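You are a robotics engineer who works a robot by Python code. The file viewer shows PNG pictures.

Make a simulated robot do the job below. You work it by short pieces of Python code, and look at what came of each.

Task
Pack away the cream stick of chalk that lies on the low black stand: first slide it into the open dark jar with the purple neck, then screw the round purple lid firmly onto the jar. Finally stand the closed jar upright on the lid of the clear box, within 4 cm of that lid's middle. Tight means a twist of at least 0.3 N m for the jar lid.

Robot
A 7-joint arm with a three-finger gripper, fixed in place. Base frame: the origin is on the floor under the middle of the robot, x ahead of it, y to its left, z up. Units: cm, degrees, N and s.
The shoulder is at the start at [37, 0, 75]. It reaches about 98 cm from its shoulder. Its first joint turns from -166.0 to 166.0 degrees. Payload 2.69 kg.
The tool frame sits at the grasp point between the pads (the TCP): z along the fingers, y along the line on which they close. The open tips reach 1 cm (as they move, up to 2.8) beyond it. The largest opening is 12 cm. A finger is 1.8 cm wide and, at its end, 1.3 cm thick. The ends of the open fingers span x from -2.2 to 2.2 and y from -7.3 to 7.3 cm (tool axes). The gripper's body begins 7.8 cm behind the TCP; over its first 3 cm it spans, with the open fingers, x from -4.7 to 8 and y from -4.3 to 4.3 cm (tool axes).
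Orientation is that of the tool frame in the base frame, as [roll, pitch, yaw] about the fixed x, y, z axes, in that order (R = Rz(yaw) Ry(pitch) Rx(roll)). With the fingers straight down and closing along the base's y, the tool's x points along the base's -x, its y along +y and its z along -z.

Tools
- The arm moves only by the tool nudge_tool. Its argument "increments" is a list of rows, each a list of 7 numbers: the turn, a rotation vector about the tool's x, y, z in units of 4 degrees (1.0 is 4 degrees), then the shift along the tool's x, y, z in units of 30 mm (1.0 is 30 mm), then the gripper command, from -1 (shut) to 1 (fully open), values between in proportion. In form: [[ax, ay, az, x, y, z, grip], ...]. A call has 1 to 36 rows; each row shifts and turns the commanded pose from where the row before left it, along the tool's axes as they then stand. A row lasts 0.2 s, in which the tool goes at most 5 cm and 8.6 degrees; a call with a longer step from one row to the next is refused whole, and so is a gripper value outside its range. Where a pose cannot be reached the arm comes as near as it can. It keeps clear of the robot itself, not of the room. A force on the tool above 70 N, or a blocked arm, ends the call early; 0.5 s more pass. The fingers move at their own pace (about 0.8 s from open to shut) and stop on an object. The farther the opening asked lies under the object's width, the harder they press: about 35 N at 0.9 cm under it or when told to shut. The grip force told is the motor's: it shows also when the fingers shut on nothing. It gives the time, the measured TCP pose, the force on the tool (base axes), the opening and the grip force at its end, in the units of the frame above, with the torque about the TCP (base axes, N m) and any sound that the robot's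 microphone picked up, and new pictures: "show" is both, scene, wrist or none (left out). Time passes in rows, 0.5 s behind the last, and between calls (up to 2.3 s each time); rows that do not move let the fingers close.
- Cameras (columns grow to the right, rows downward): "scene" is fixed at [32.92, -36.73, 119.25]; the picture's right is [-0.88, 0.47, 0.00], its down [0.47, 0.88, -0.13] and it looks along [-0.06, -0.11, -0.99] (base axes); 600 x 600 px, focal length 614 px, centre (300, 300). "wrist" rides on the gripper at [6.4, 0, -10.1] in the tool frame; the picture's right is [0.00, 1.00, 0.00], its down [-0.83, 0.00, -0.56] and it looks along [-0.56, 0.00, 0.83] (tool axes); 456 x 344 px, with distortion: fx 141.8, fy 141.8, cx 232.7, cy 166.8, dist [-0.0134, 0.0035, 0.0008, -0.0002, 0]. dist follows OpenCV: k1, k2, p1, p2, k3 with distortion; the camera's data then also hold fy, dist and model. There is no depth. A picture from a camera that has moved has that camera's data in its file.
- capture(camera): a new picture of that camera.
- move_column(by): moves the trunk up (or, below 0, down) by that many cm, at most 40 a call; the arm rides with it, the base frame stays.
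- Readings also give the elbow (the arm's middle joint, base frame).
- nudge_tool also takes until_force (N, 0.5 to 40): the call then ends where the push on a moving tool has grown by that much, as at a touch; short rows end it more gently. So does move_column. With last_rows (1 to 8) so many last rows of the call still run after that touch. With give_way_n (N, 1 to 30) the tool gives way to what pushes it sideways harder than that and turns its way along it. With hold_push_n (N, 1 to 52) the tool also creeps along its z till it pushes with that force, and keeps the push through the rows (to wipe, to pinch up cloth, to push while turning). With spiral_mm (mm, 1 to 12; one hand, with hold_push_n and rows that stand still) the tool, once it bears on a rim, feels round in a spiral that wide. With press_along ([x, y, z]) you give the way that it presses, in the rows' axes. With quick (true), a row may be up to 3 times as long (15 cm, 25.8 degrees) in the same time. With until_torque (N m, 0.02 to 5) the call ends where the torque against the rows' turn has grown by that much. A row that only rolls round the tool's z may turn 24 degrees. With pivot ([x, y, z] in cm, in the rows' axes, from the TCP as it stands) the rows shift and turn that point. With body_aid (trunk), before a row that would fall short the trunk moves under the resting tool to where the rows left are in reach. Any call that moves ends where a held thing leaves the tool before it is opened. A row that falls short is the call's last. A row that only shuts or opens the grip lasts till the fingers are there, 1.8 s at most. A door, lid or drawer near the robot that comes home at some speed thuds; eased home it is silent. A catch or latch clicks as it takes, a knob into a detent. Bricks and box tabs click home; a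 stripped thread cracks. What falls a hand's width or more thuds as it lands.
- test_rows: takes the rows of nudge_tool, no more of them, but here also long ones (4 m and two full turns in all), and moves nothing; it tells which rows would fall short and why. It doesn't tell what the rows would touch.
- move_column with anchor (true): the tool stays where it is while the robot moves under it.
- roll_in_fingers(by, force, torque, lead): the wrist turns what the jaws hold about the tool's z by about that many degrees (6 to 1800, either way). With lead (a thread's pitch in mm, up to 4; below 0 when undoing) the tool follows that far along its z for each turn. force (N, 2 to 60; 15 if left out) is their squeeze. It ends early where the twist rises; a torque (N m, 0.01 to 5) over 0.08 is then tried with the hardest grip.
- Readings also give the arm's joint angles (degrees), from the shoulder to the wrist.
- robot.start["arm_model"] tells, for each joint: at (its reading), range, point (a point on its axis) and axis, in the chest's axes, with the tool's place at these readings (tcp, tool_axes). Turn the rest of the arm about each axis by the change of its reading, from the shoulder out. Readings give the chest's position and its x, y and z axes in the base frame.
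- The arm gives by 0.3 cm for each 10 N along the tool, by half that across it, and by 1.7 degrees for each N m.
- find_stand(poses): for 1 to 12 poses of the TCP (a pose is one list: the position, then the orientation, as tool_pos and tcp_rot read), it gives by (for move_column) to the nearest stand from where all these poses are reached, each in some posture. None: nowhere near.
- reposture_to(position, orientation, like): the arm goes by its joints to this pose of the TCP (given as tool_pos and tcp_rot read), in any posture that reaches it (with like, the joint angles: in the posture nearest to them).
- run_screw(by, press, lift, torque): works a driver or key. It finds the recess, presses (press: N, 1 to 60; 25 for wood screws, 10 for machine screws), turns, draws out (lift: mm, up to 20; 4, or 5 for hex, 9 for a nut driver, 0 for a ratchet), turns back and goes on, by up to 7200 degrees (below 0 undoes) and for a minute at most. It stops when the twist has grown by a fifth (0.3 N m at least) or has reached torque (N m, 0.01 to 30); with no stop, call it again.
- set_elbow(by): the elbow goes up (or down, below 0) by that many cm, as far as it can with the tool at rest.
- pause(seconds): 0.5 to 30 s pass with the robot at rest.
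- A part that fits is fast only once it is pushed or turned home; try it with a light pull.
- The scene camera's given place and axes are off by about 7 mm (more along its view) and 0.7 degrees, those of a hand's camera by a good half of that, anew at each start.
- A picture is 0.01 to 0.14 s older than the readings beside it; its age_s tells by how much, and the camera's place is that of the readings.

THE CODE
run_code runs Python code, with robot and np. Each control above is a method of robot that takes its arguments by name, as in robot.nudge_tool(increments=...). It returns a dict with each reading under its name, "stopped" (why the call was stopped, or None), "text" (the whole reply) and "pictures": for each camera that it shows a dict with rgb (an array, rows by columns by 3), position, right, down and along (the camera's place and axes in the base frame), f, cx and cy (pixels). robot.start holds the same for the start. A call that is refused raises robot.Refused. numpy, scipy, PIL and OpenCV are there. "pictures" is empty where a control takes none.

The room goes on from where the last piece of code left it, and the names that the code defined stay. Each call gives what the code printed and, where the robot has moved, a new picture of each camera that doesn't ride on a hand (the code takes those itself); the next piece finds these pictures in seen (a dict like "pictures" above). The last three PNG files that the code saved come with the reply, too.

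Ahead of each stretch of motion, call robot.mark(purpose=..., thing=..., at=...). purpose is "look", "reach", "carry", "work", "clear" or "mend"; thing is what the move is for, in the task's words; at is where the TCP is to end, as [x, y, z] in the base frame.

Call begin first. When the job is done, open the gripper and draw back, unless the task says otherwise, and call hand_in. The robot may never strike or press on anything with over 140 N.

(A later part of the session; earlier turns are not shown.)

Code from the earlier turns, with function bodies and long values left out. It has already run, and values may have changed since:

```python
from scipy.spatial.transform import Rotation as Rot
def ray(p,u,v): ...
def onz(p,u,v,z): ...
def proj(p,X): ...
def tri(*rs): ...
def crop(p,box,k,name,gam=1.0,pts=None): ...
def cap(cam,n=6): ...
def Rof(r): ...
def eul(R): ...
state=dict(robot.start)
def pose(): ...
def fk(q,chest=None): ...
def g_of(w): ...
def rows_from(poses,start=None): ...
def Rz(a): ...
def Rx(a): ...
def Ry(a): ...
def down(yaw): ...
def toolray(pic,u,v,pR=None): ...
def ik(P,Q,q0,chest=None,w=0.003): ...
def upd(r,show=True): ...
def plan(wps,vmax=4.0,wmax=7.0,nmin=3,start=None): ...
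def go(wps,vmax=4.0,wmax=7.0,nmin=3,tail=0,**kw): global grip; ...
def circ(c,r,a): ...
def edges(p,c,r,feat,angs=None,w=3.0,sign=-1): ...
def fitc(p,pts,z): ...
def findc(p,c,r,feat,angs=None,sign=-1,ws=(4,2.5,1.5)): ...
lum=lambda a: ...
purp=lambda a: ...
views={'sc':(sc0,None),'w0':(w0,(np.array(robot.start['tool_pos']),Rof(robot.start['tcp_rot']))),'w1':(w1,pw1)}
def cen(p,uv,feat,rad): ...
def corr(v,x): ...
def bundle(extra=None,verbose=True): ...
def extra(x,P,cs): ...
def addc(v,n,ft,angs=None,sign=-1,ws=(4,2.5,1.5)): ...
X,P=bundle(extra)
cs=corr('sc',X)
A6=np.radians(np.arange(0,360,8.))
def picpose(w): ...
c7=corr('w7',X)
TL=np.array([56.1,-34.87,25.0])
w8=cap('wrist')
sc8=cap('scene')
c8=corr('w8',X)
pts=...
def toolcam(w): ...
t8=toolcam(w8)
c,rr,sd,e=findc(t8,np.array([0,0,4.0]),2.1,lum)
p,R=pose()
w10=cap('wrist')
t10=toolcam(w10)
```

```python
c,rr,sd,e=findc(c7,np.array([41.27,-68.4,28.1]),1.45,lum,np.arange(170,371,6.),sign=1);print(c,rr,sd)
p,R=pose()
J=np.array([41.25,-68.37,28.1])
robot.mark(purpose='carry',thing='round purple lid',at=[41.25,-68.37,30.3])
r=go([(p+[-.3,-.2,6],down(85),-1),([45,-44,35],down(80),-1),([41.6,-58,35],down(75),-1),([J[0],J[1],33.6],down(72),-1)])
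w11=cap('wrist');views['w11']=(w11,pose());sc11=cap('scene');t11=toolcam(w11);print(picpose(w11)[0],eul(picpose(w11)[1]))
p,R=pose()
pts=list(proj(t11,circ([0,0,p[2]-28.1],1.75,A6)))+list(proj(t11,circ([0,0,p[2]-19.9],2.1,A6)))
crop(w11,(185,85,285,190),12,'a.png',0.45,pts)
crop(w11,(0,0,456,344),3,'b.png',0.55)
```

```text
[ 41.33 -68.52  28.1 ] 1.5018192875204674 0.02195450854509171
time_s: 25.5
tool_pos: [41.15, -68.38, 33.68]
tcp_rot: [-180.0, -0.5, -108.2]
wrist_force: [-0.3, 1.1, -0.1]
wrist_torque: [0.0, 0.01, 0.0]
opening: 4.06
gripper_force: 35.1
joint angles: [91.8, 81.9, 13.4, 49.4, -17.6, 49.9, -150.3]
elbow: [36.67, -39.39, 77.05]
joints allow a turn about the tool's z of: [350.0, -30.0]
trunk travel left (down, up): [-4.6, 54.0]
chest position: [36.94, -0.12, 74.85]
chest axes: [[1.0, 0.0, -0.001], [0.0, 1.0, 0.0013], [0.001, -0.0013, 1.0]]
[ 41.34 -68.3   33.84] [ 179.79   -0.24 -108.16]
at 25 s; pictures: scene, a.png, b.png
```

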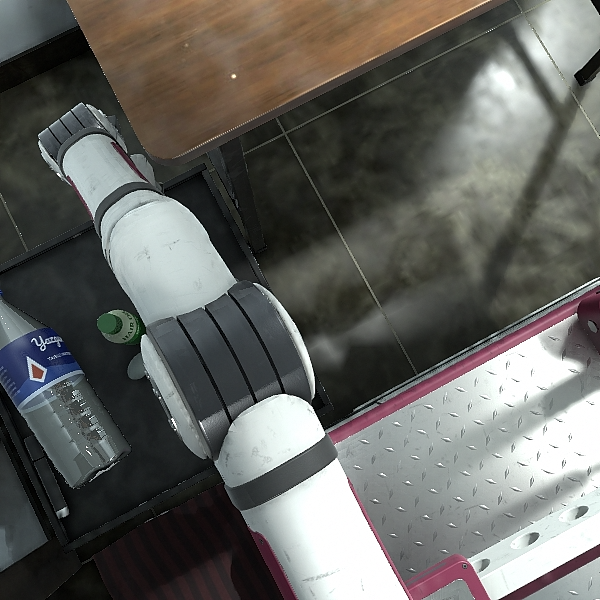

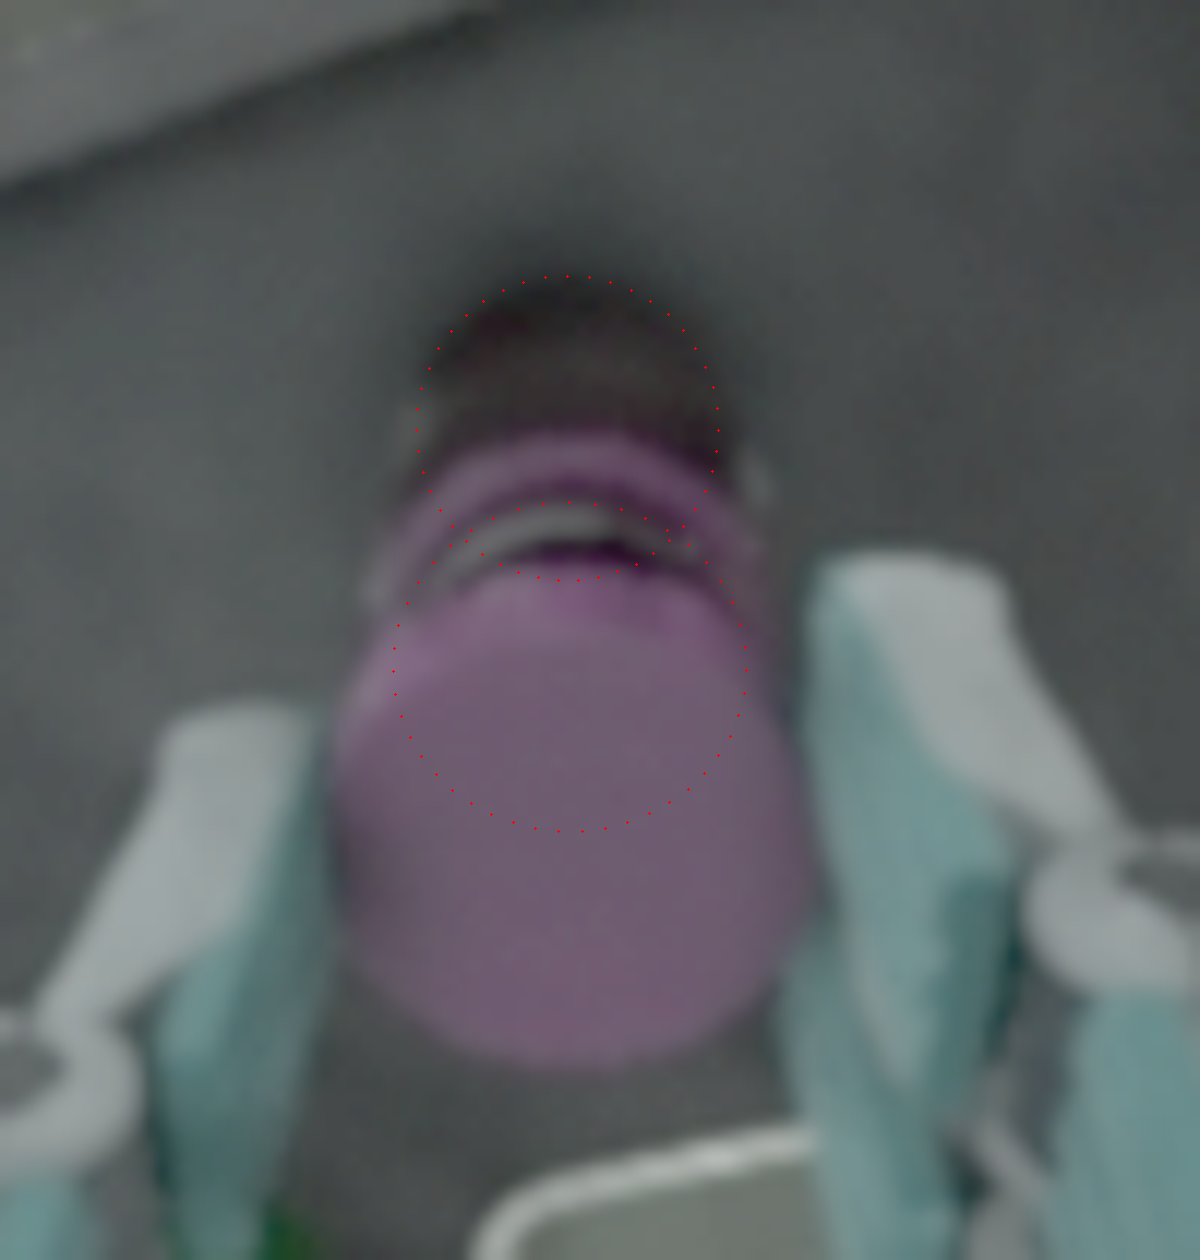

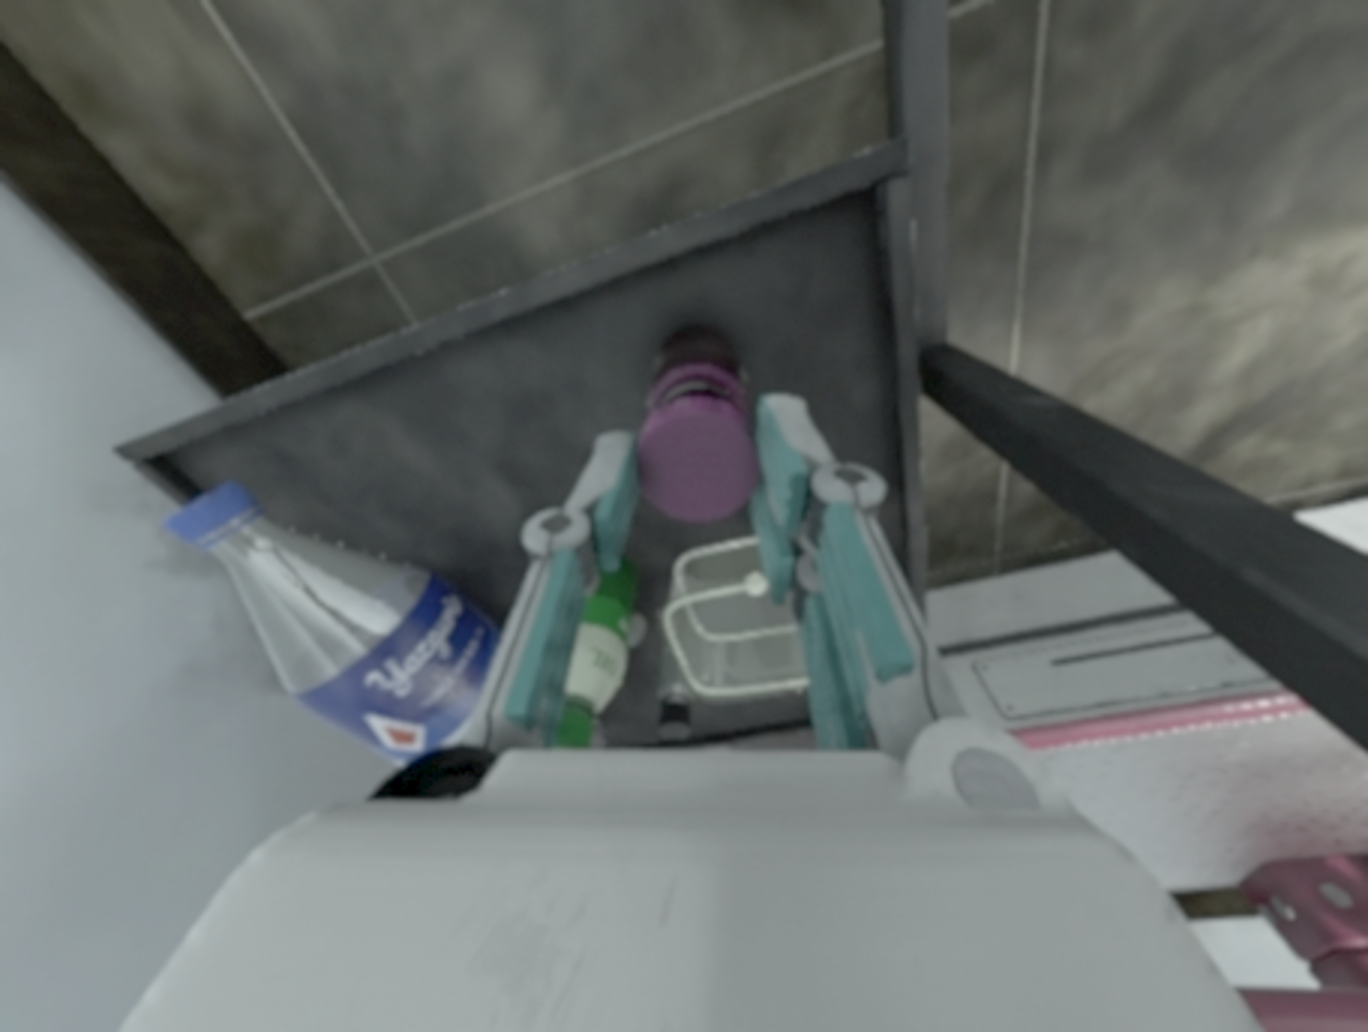

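```python
rows=[[0,0,0,0,0,d/3,-1] for d in [.3,.5,.5,.5,.35,.25]+[.15]*10]
r=upd(robot.nudge_tool(increments=rows,until_force=4))
w12=cap('wrist');t12=toolcam(w12);print(picpose(w12)[0],eul(picpose(w12)[1]))
p,R=pose()
pts=list(proj(t12,circ([0,0,1.9],2.06,A6)))+list(proj(t12,circ([0,0,p[2]-19.9],2.1,A6)))
crop(w12,(185,85,285,190),12,'a.png',0.45,pts)
```

```text
time_s: 27.7
tool_pos: [41.18, -68.38, 31.12]
tcp_rot: [179.8, -0.3, -108.1]
wrist_force: [0.3, 1.0, 0.5]
wrist_torque: [0.01, -0.04, -0.01]
opening: 4.06
gripper_force: 34.8
joint angles: [91.6, 85.5, 13.4, 45.6, -17.7, 50.0, -150.8]
elbow: [36.78, -39.49, 74.14]
joints allow a turn about the tool's z of: [350.0, -30.0]
trunk travel left (down, up): [-4.7, 53.9]
chest position: [36.94, -0.11, 74.85]
chest axes: [[1.0, 0.0, -0.001], [0.0, 1.0, 0.0012], [0.001, -0.0012, 1.0]]
stopped in row 9: the force on the tool changed by as much as was asked; the commanded pose now lies on the row's line, as far along as the tool got
[ 41.27 -68.5   31.24] [ 179.8    -0.28 -108.17]
at 28 s; pictures: scene, a.png
```

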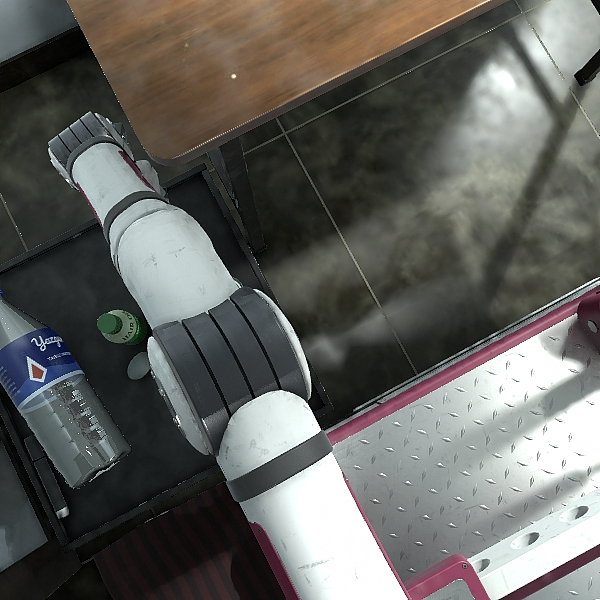

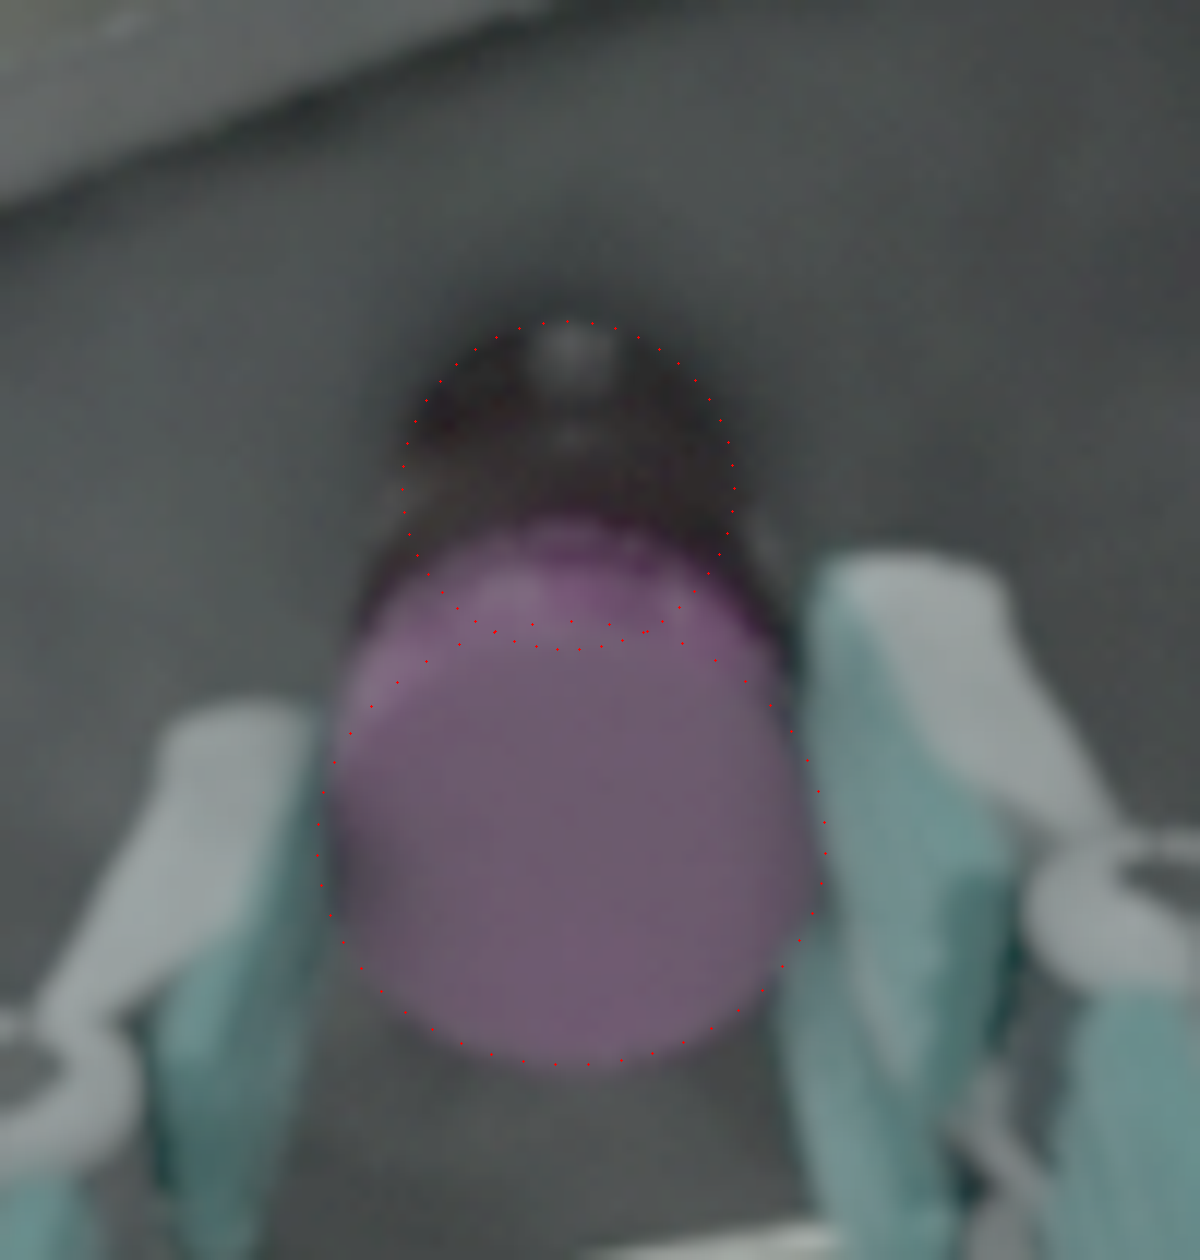

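```python
robot.mark(purpose='work',thing='round purple lid',at=[41.22,-68.4,30.4])
r=upd(robot.nudge_tool(increments=[[0,0,0,0,0,0,-1]]*4,hold_push_n=8))
w13=cap('wrist');t13=toolcam(w13);print(picpose(w13)[0],eul(picpose(w13)[1]))
p,R=pose()
pts=list(proj(t13,circ([0,0,1.9],2.06,A6)))+list(proj(t13,circ([0,0,p[2]-19.9],2.1,A6)))
crop(w13,(185,85,285,190),12,'a.png',0.45,pts)
```

```text
time_s: 28.9
tool_pos: [41.22, -68.4, 31.09]
tcp_rot: [179.9, -0.1, -108.2]
wrist_force: [-0.7, -0.2, 6.6]
mean force: [0.01, 0.65, 7.09]
wrist_torque: [0.09, -0.09, 0.0]
opening: 4.06
gripper_force: 34.4
joint angles: [91.5, 85.8, 13.5, 45.0, -17.6, 50.5, -151.0]
elbow: [36.88, -39.33, 73.96]
joints allow a turn about the tool's z of: [350.0, -30.0]
trunk travel left (down, up): [-4.7, 53.9]
chest position: [36.93, -0.1, 74.86]
chest axes: [[1.0, 0.0, -0.0009], [0.0, 1.0, 0.001], [0.0009, -0.001, 1.0]]
[ 41.19 -68.49  31.17] [ 179.87   -0.01 -108.12]
at 29 s; pictures: scene, a.png
```

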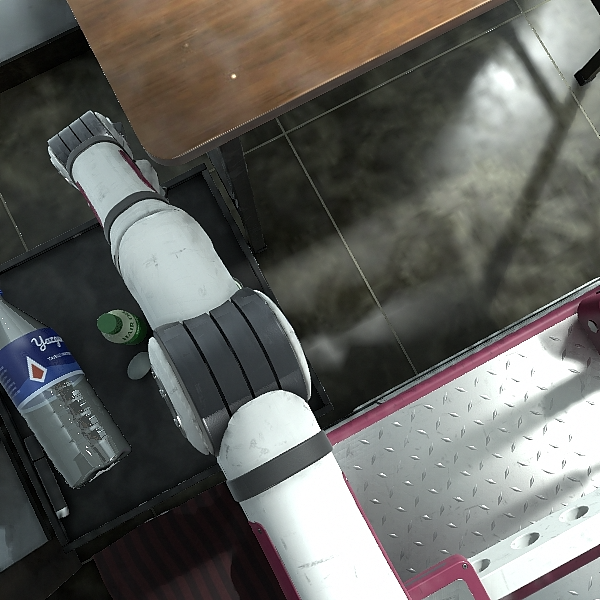

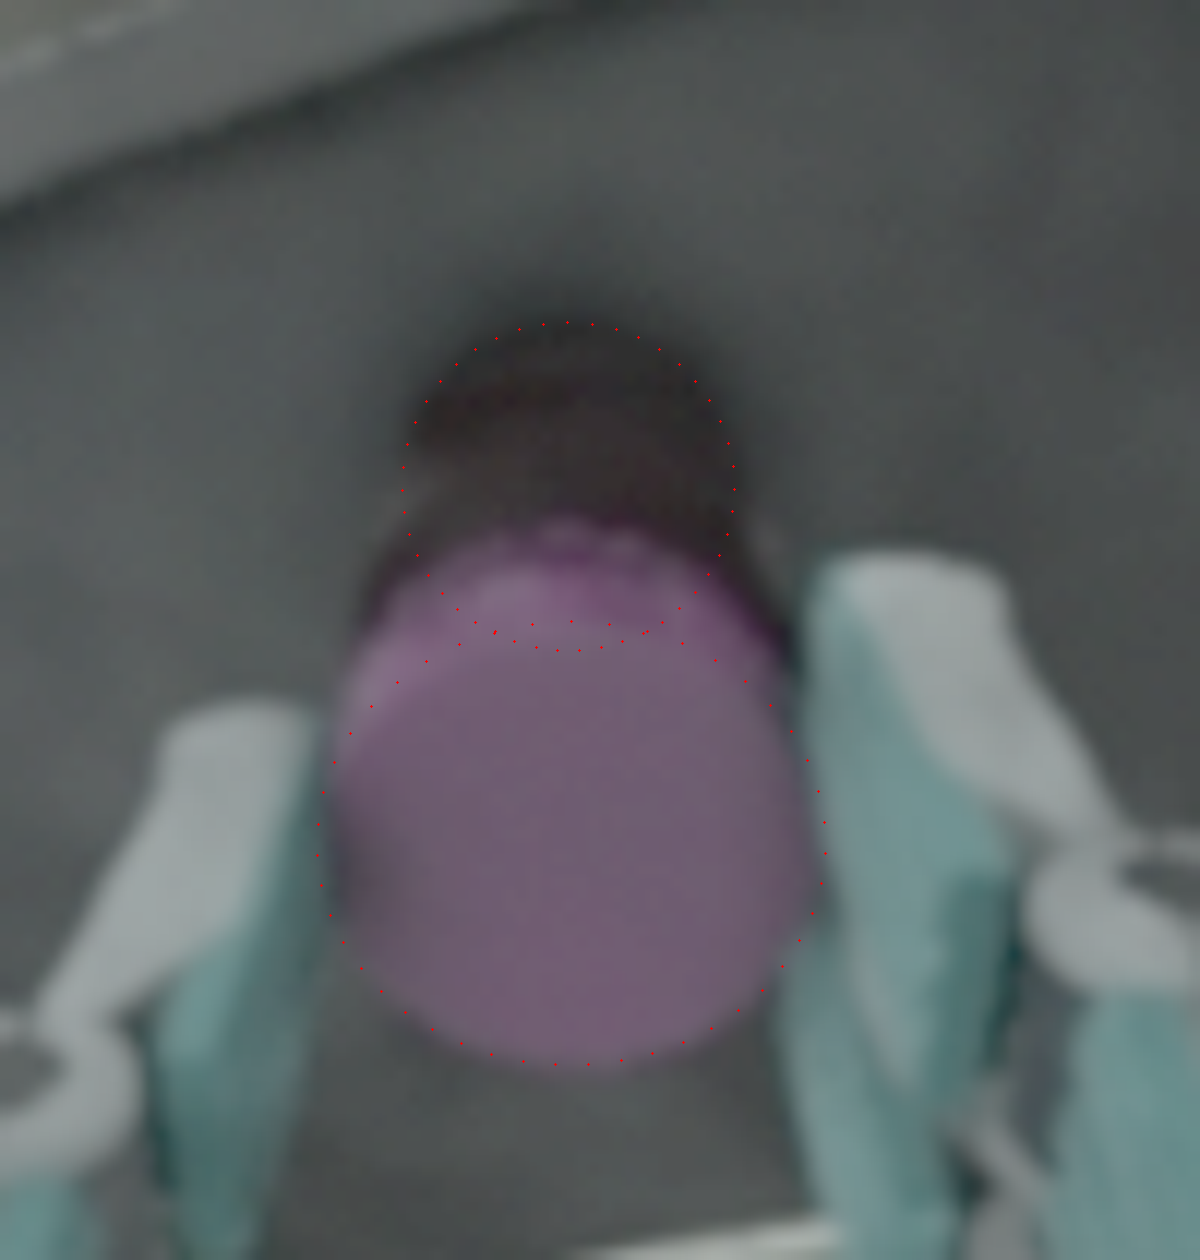

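```python
def feel(n=3):
    F=[];T=[];Pp=[]
    for _ in range(n):
        r=upd(robot.pause(seconds=.5),False);F.append(r['mean force']);T.append(r['wrist_torque']);Pp.append(r['tool_pos'])
    print('F',np.mean(F,0),'T',np.mean(T,0).round(3).tolist(),'pos',np.mean(Pp,0));return np.mean(F,0),np.mean(T,0)
F,T=feel(2);T=(2*T+np.array([.09,-.09,0]))/3
cx=(-T[1]-.03*F[0])/F[2];cy=(T[0]-.03*F[1])/F[2];print(cx*100,cy*100)
d=np.array([cx,cy,0]);d/=np.linalg.norm(d);p,R=pose();dt=R.T@d*.12
r=upd(robot.nudge_tool(increments=[[0,0,0,0,0,-.19/3,-1],[0,0,0,dt[0]/6,dt[1]/6,0,-1],[0,0,0,dt[0]/6,dt[1]/6,0,-1],[0,0,0,0,0,0,-1]]))
r=upd(robot.nudge_tool(increments=[[0,0,0,0,0,0,-1]]*4,hold_push_n=8))
w14=cap('wrist');t14=toolcam(w14);print(picpose(w14)[0],eul(picpose(w14)[1]))
p,R=pose()
pts=list(proj(t14,circ([0,0,1.9],2.06,A6)))+list(proj(t14,circ([0,0,p[2]-19.9],2.1,A6)))
crop(w14,(185,85,285,190),12,'a.png',0.45,pts)
```

```text
F [-0.13 -0.07  6.62] T [0.055, -0.045, -0.025] pos [ 41.22 -68.4   31.09]
0.9645283018867924 1.0357232704402515
time_s: 30.7
tool_pos: [41.16, -68.47, 31.04]
tcp_rot: [179.9, -0.2, -108.2]
wrist_force: [1.0, -0.4, 4.6]
wrist_torque: [0.0, -0.02, -0.01]
opening: 4.06
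gripper_force: 34.2
joint angles: [91.5, 85.6, 13.4, 45.5, -17.7, 50.2, -150.8]
elbow: [36.79, -39.1, 74.28]
joints allow a turn about the tool's z of: [350.0, -30.0]
trunk travel left (down, up): [-4.7, 53.9]
chest position: [36.94, -0.1, 74.85]
chest axes: [[1.0, 0.0, -0.0009], [0.0, 1.0, 0.0011], [0.0009, -0.0011, 1.0]]
time_s: 31.7
tool_pos: [41.15, -68.5, 31.02]
tcp_rot: [179.9, -0.2, -108.2]
wrist_force: [-0.6, 0.2, 8.2]
mean force: [0.01, -0.17, 6.99]
wrist_torque: [0.1, -0.05, 0.02]
opening: 4.06
gripper_force: 34.3
joint angles: [91.6, 85.7, 13.5, 45.2, -17.6, 50.4, -150.9]
elbow: [36.53, -39.32, 74.26]
joints allow a turn about the tool's z of: [350.0, -30.0]
trunk travel left (down, up): [-4.7, 53.9]
chest position: [36.93, -0.09, 74.86]
chest axes: [[1.0, 0.0, -0.0009], [0.0, 1.0, 0.001], [0.0009, -0.001, 1.0]]
[ 41.2  -68.46  31.16] [ 179.88   -0.05 -108.12]
at 32 s; pictures: scene, a.png
```

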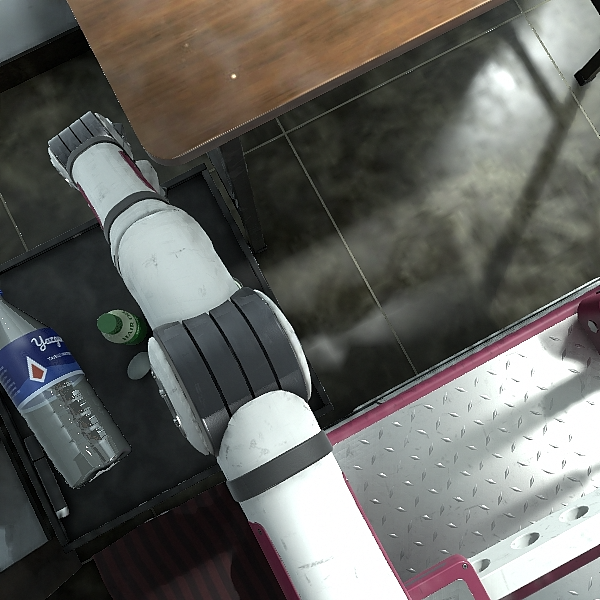

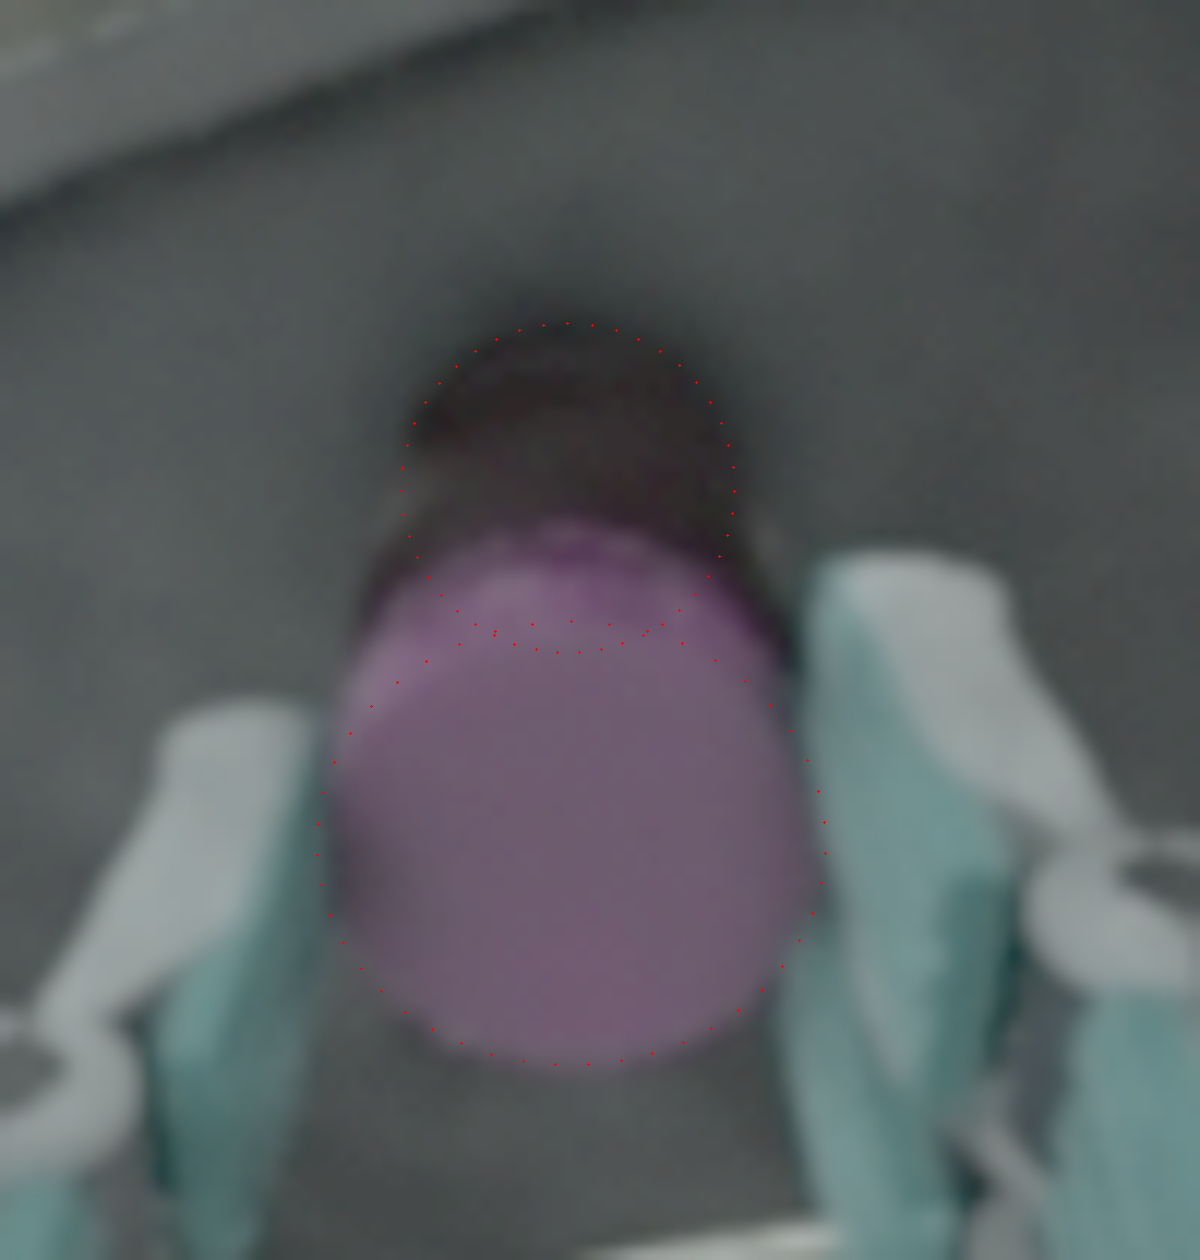

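```python
def turn(degs,**kw):
    rows=[[0,0,a/4,0,0,0,-1] for a in degs]
    t=robot.test_rows(increments=rows)['text']
    if 'every row' not in t: print('TEST',t);return None
    return upd(robot.nudge_tool(increments=rows,**kw))
def look():
    w=cap('wrist');t=toolcam(w);print(picpose(w)[0],eul(picpose(w)[1]));p,R=pose()
    pts=list(proj(t,circ([0,0,1.9],2.06,A6)))+list(proj(t,circ([0,0,p[2]-19.9],2.1,A6)))
    crop(w,(185,85,285,190),12,'a.png',0.45,pts);return w
r=turn([5,10,15,15,15,15,15,15,10,5],hold_push_n=8,until_torque=.25)
w15=look()
```

```text
time_s: 34.1
tool_pos: [41.23, -68.39, 31.04]
tcp_rot: [-179.6, 0.3, 132.3]
wrist_force: [-0.2, 0.3, 6.9]
wrist_torque: [-0.06, -0.1, 0.04]
opening: 4.06
gripper_force: 34.5
joint angles: [83.8, 85.0, -6.9, 45.9, 9.2, 49.0, -42.5]
elbow: [40.73, -39.18, 74.5]
joints allow a turn about the tool's z of: [230.0, -150.0]
trunk travel left (down, up): [-4.7, 53.9]
chest position: [36.94, -0.1, 74.86]
chest axes: [[1.0, 0.0, -0.0009], [0.0, 1.0, 0.001], [0.0009, -0.001, 1.0]]
[ 41.18 -68.47  31.22] [-179.93    0.49  132.18]
at 34 s; pictures: scene, a.png
```

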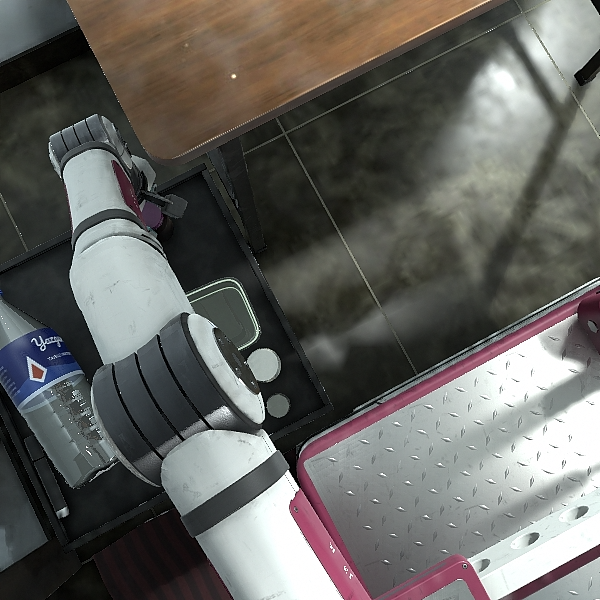

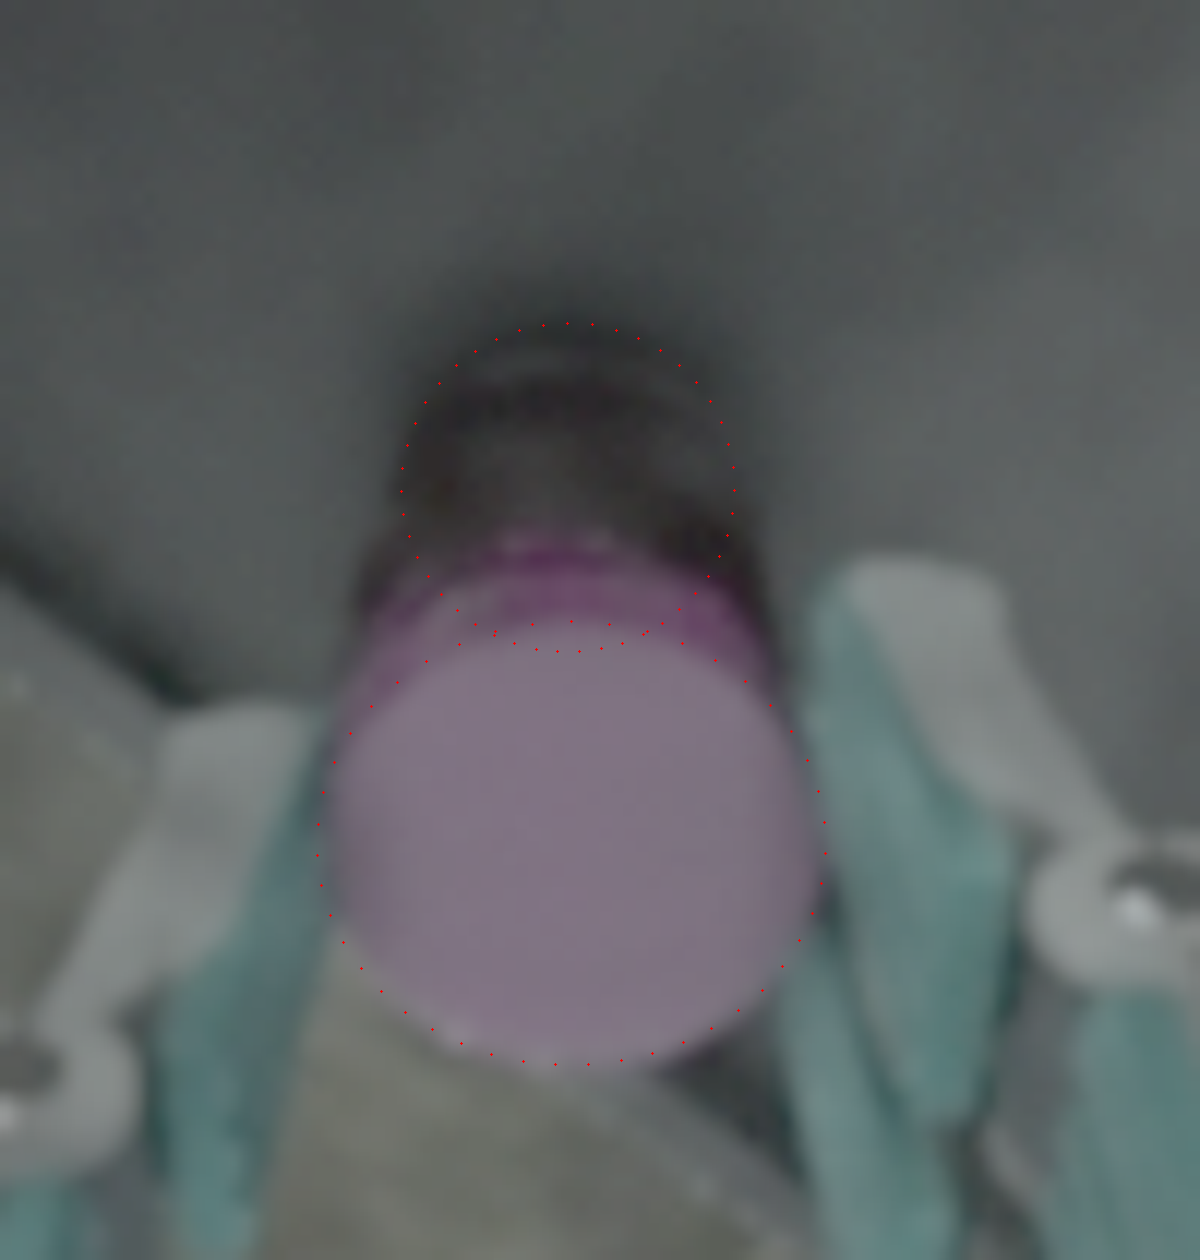

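```python
sc15=cap('scene',10)
for z in (28.1,28.3,28.5):
    c,rr,sd,e=findc(cs,np.array([41.39,-68.26,z]),1.5,lum,sign=1,ws=(1.5,1.2));print('rim',c,rr,sd)
q=dict(cs);q['rgb']=sc15['rgb']
pts=list(proj(cs,circ([41.39,-68.26,29.2],2.06,A6)))+list(proj(cs,circ([41.35,-68.26,19.9],2.1,A6)))
crop(sc15,(120,187,194,251),16,'a.png',0.45,pts)
for q_ in ([91.6,85.5,13.4,45.6,-17.7,50.0,-150.8],[91.5,85.8,13.5,45.0,-17.6,50.5,-151.0],[91.6,85.7,13.5,45.2,-17.6,50.4,-150.9],state['joint angles'],[59.5,74.7,-2.0,110.4,-17.7,-5.7,-127.7]):
    a,b,_=fk(np.array(q_));print(a,eul(b),b[:,2].round(4).tolist())
crop(w15,(0,0,456,344),3,'b.png',0.55)
```

```text
rim [ 41.42 -68.32  28.1 ] 1.512934364580268 0.03223301963043648
rim [ 41.4  -68.25  28.3 ] 1.509751619836472 0.03083886918774292
rim [ 41.38 -68.18  28.5 ] 1.506302835318497 0.031295775066605566
[ 40.99 -68.46  31.52] [-179.93   -0.43 -108.23] [-0.0012, -0.0076, -1.0]
[ 41.12 -68.47  31.46] [-179.92   -0.2  -108.13] [0.0003, -0.0038, -1.0]
[ 41.03 -68.45  31.49] [-179.9    -0.2  -108.28] [0.0006, -0.0038, -1.0]
[ 41.2  -68.42  31.45] [-179.75    0.5   132.09] [0.0027, -0.0094, -1.0]
[ 55.87 -35.02  23.19] [-179.92   -0.44  -94.7 ] [0.0007, -0.0077, -1.0]
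at 34 s; pictures: a.png, b.png
```

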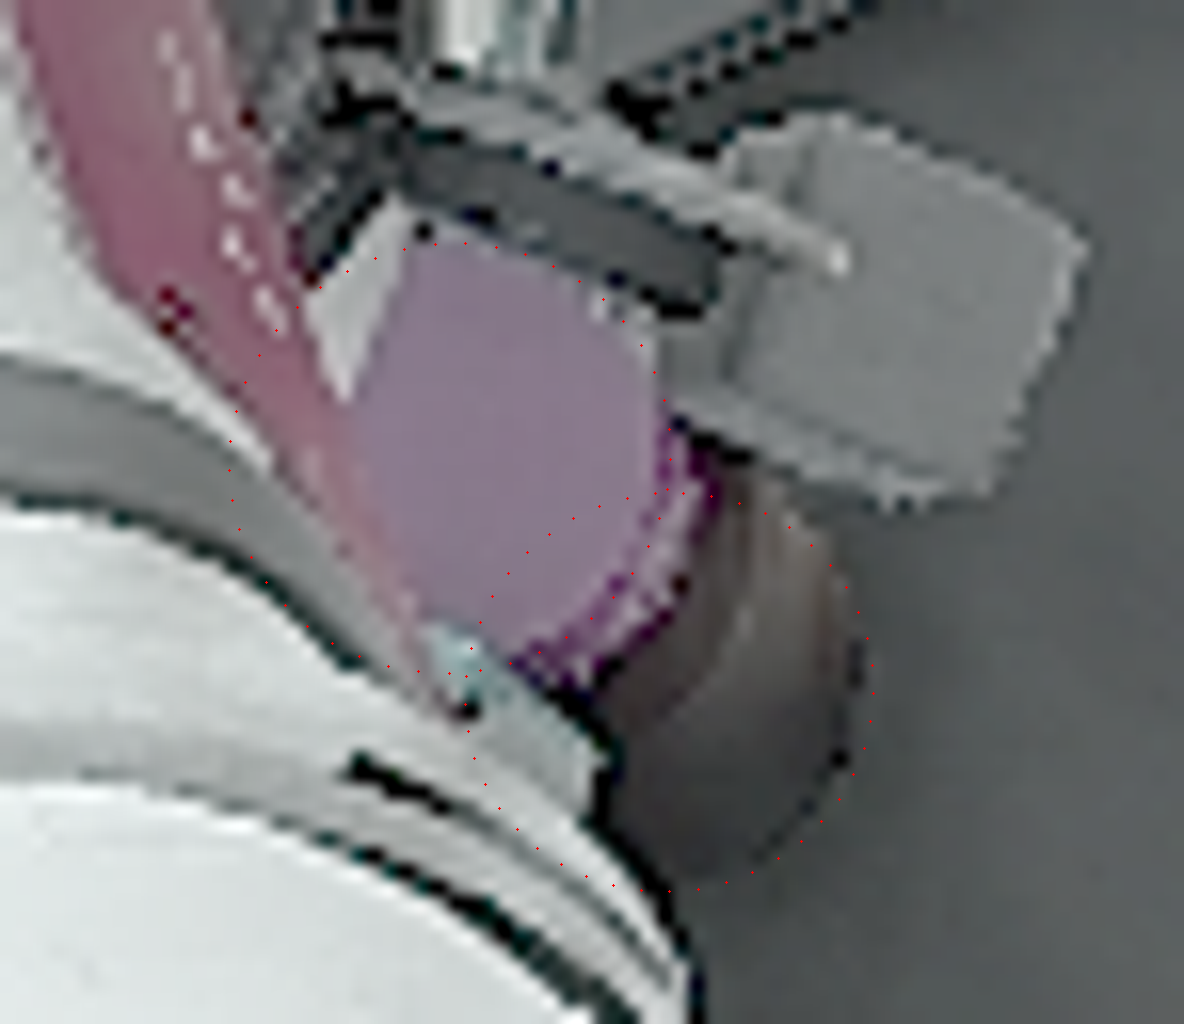

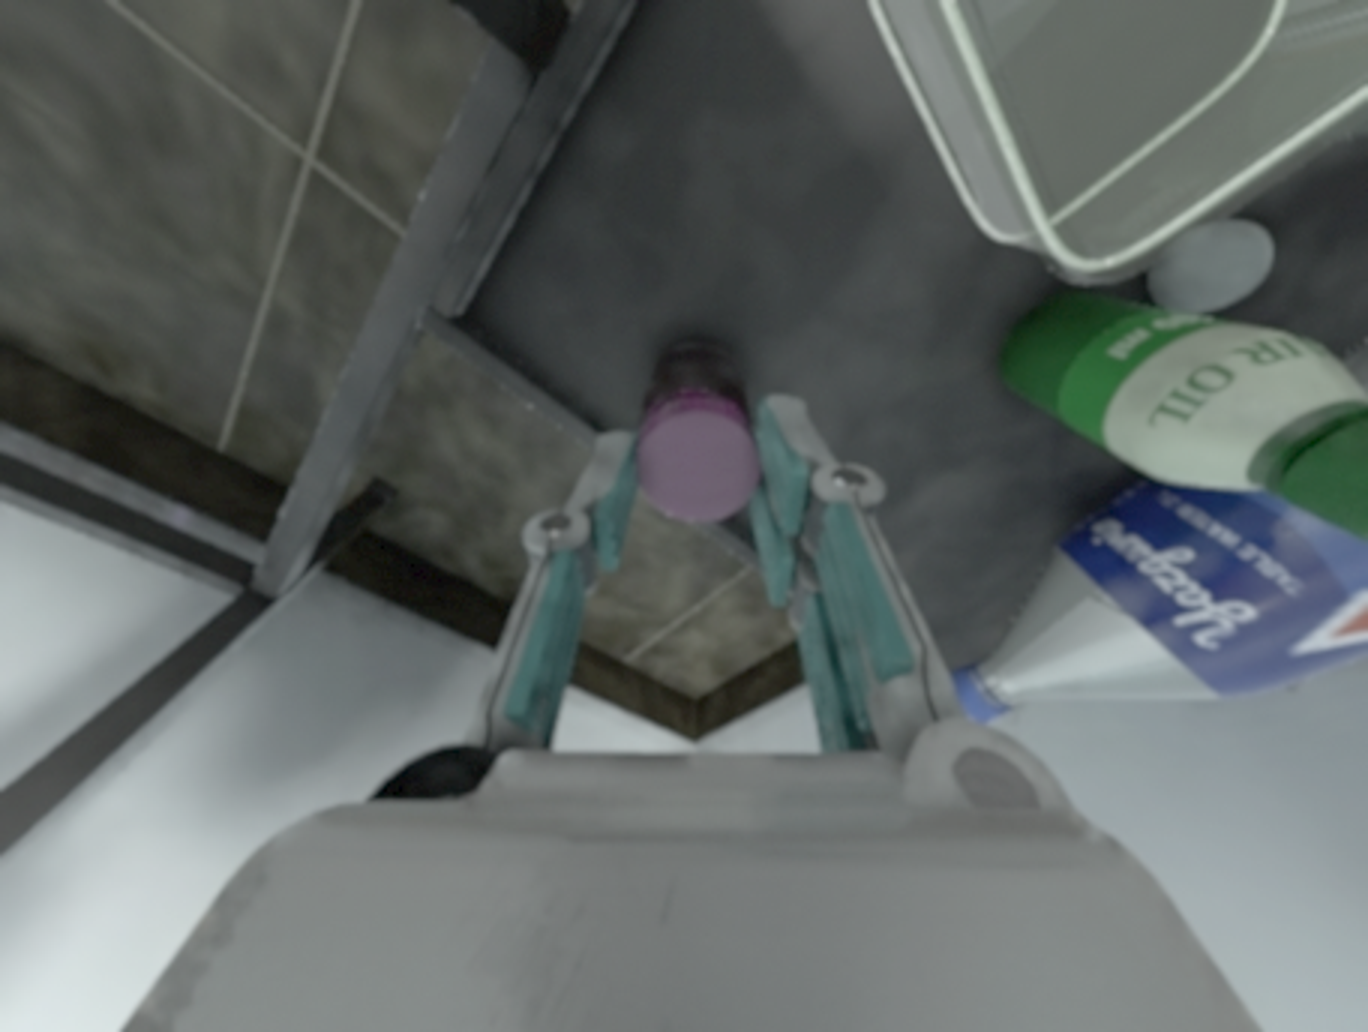

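```python
r=turn([0,4,8]+[12]*10+[8,4],hold_push_n=18,until_torque=.25)
w16=look()
a,b,_=fk(np.array(state['joint angles']));print(a,eul(b),b[:,2].round(4).tolist())
sc16=cap('scene',10)
crop(sc16,(120,187,194,251),16,'b.png',0.45,pts)
```

```text
time_s: 37.5
tool_pos: [41.11, -68.53, 31.0]
tcp_rot: [179.8, 0.7, -12.0]
wrist_force: [-3.5, 0.7, 19.2]
wrist_torque: [0.22, 0.21, 0.09]
opening: 4.06
gripper_force: 34.8
joint angles: [75.7, 88.5, -30.0, 44.2, 37.2, 54.1, 91.3]
elbow: [44.66, -38.82, 72.69]
joints allow a turn about the tool's z of: [90.0, -290.0]
trunk travel left (down, up): [-4.7, 53.9]
chest position: [36.92, -0.06, 74.87]
chest axes: [[1.0, 0.0, -0.0007], [0.0, 1.0, 0.0005], [0.0007, -0.0005, 1.0]]
[ 41.06 -68.32  31.26] [179.77   0.74 -11.96]
[ 40.99 -68.47  31.36] [179.84   0.62 -11.97] [-0.0111, -0.0006, -0.9999]
at 37 s; pictures: scene, a.png, b.png
```

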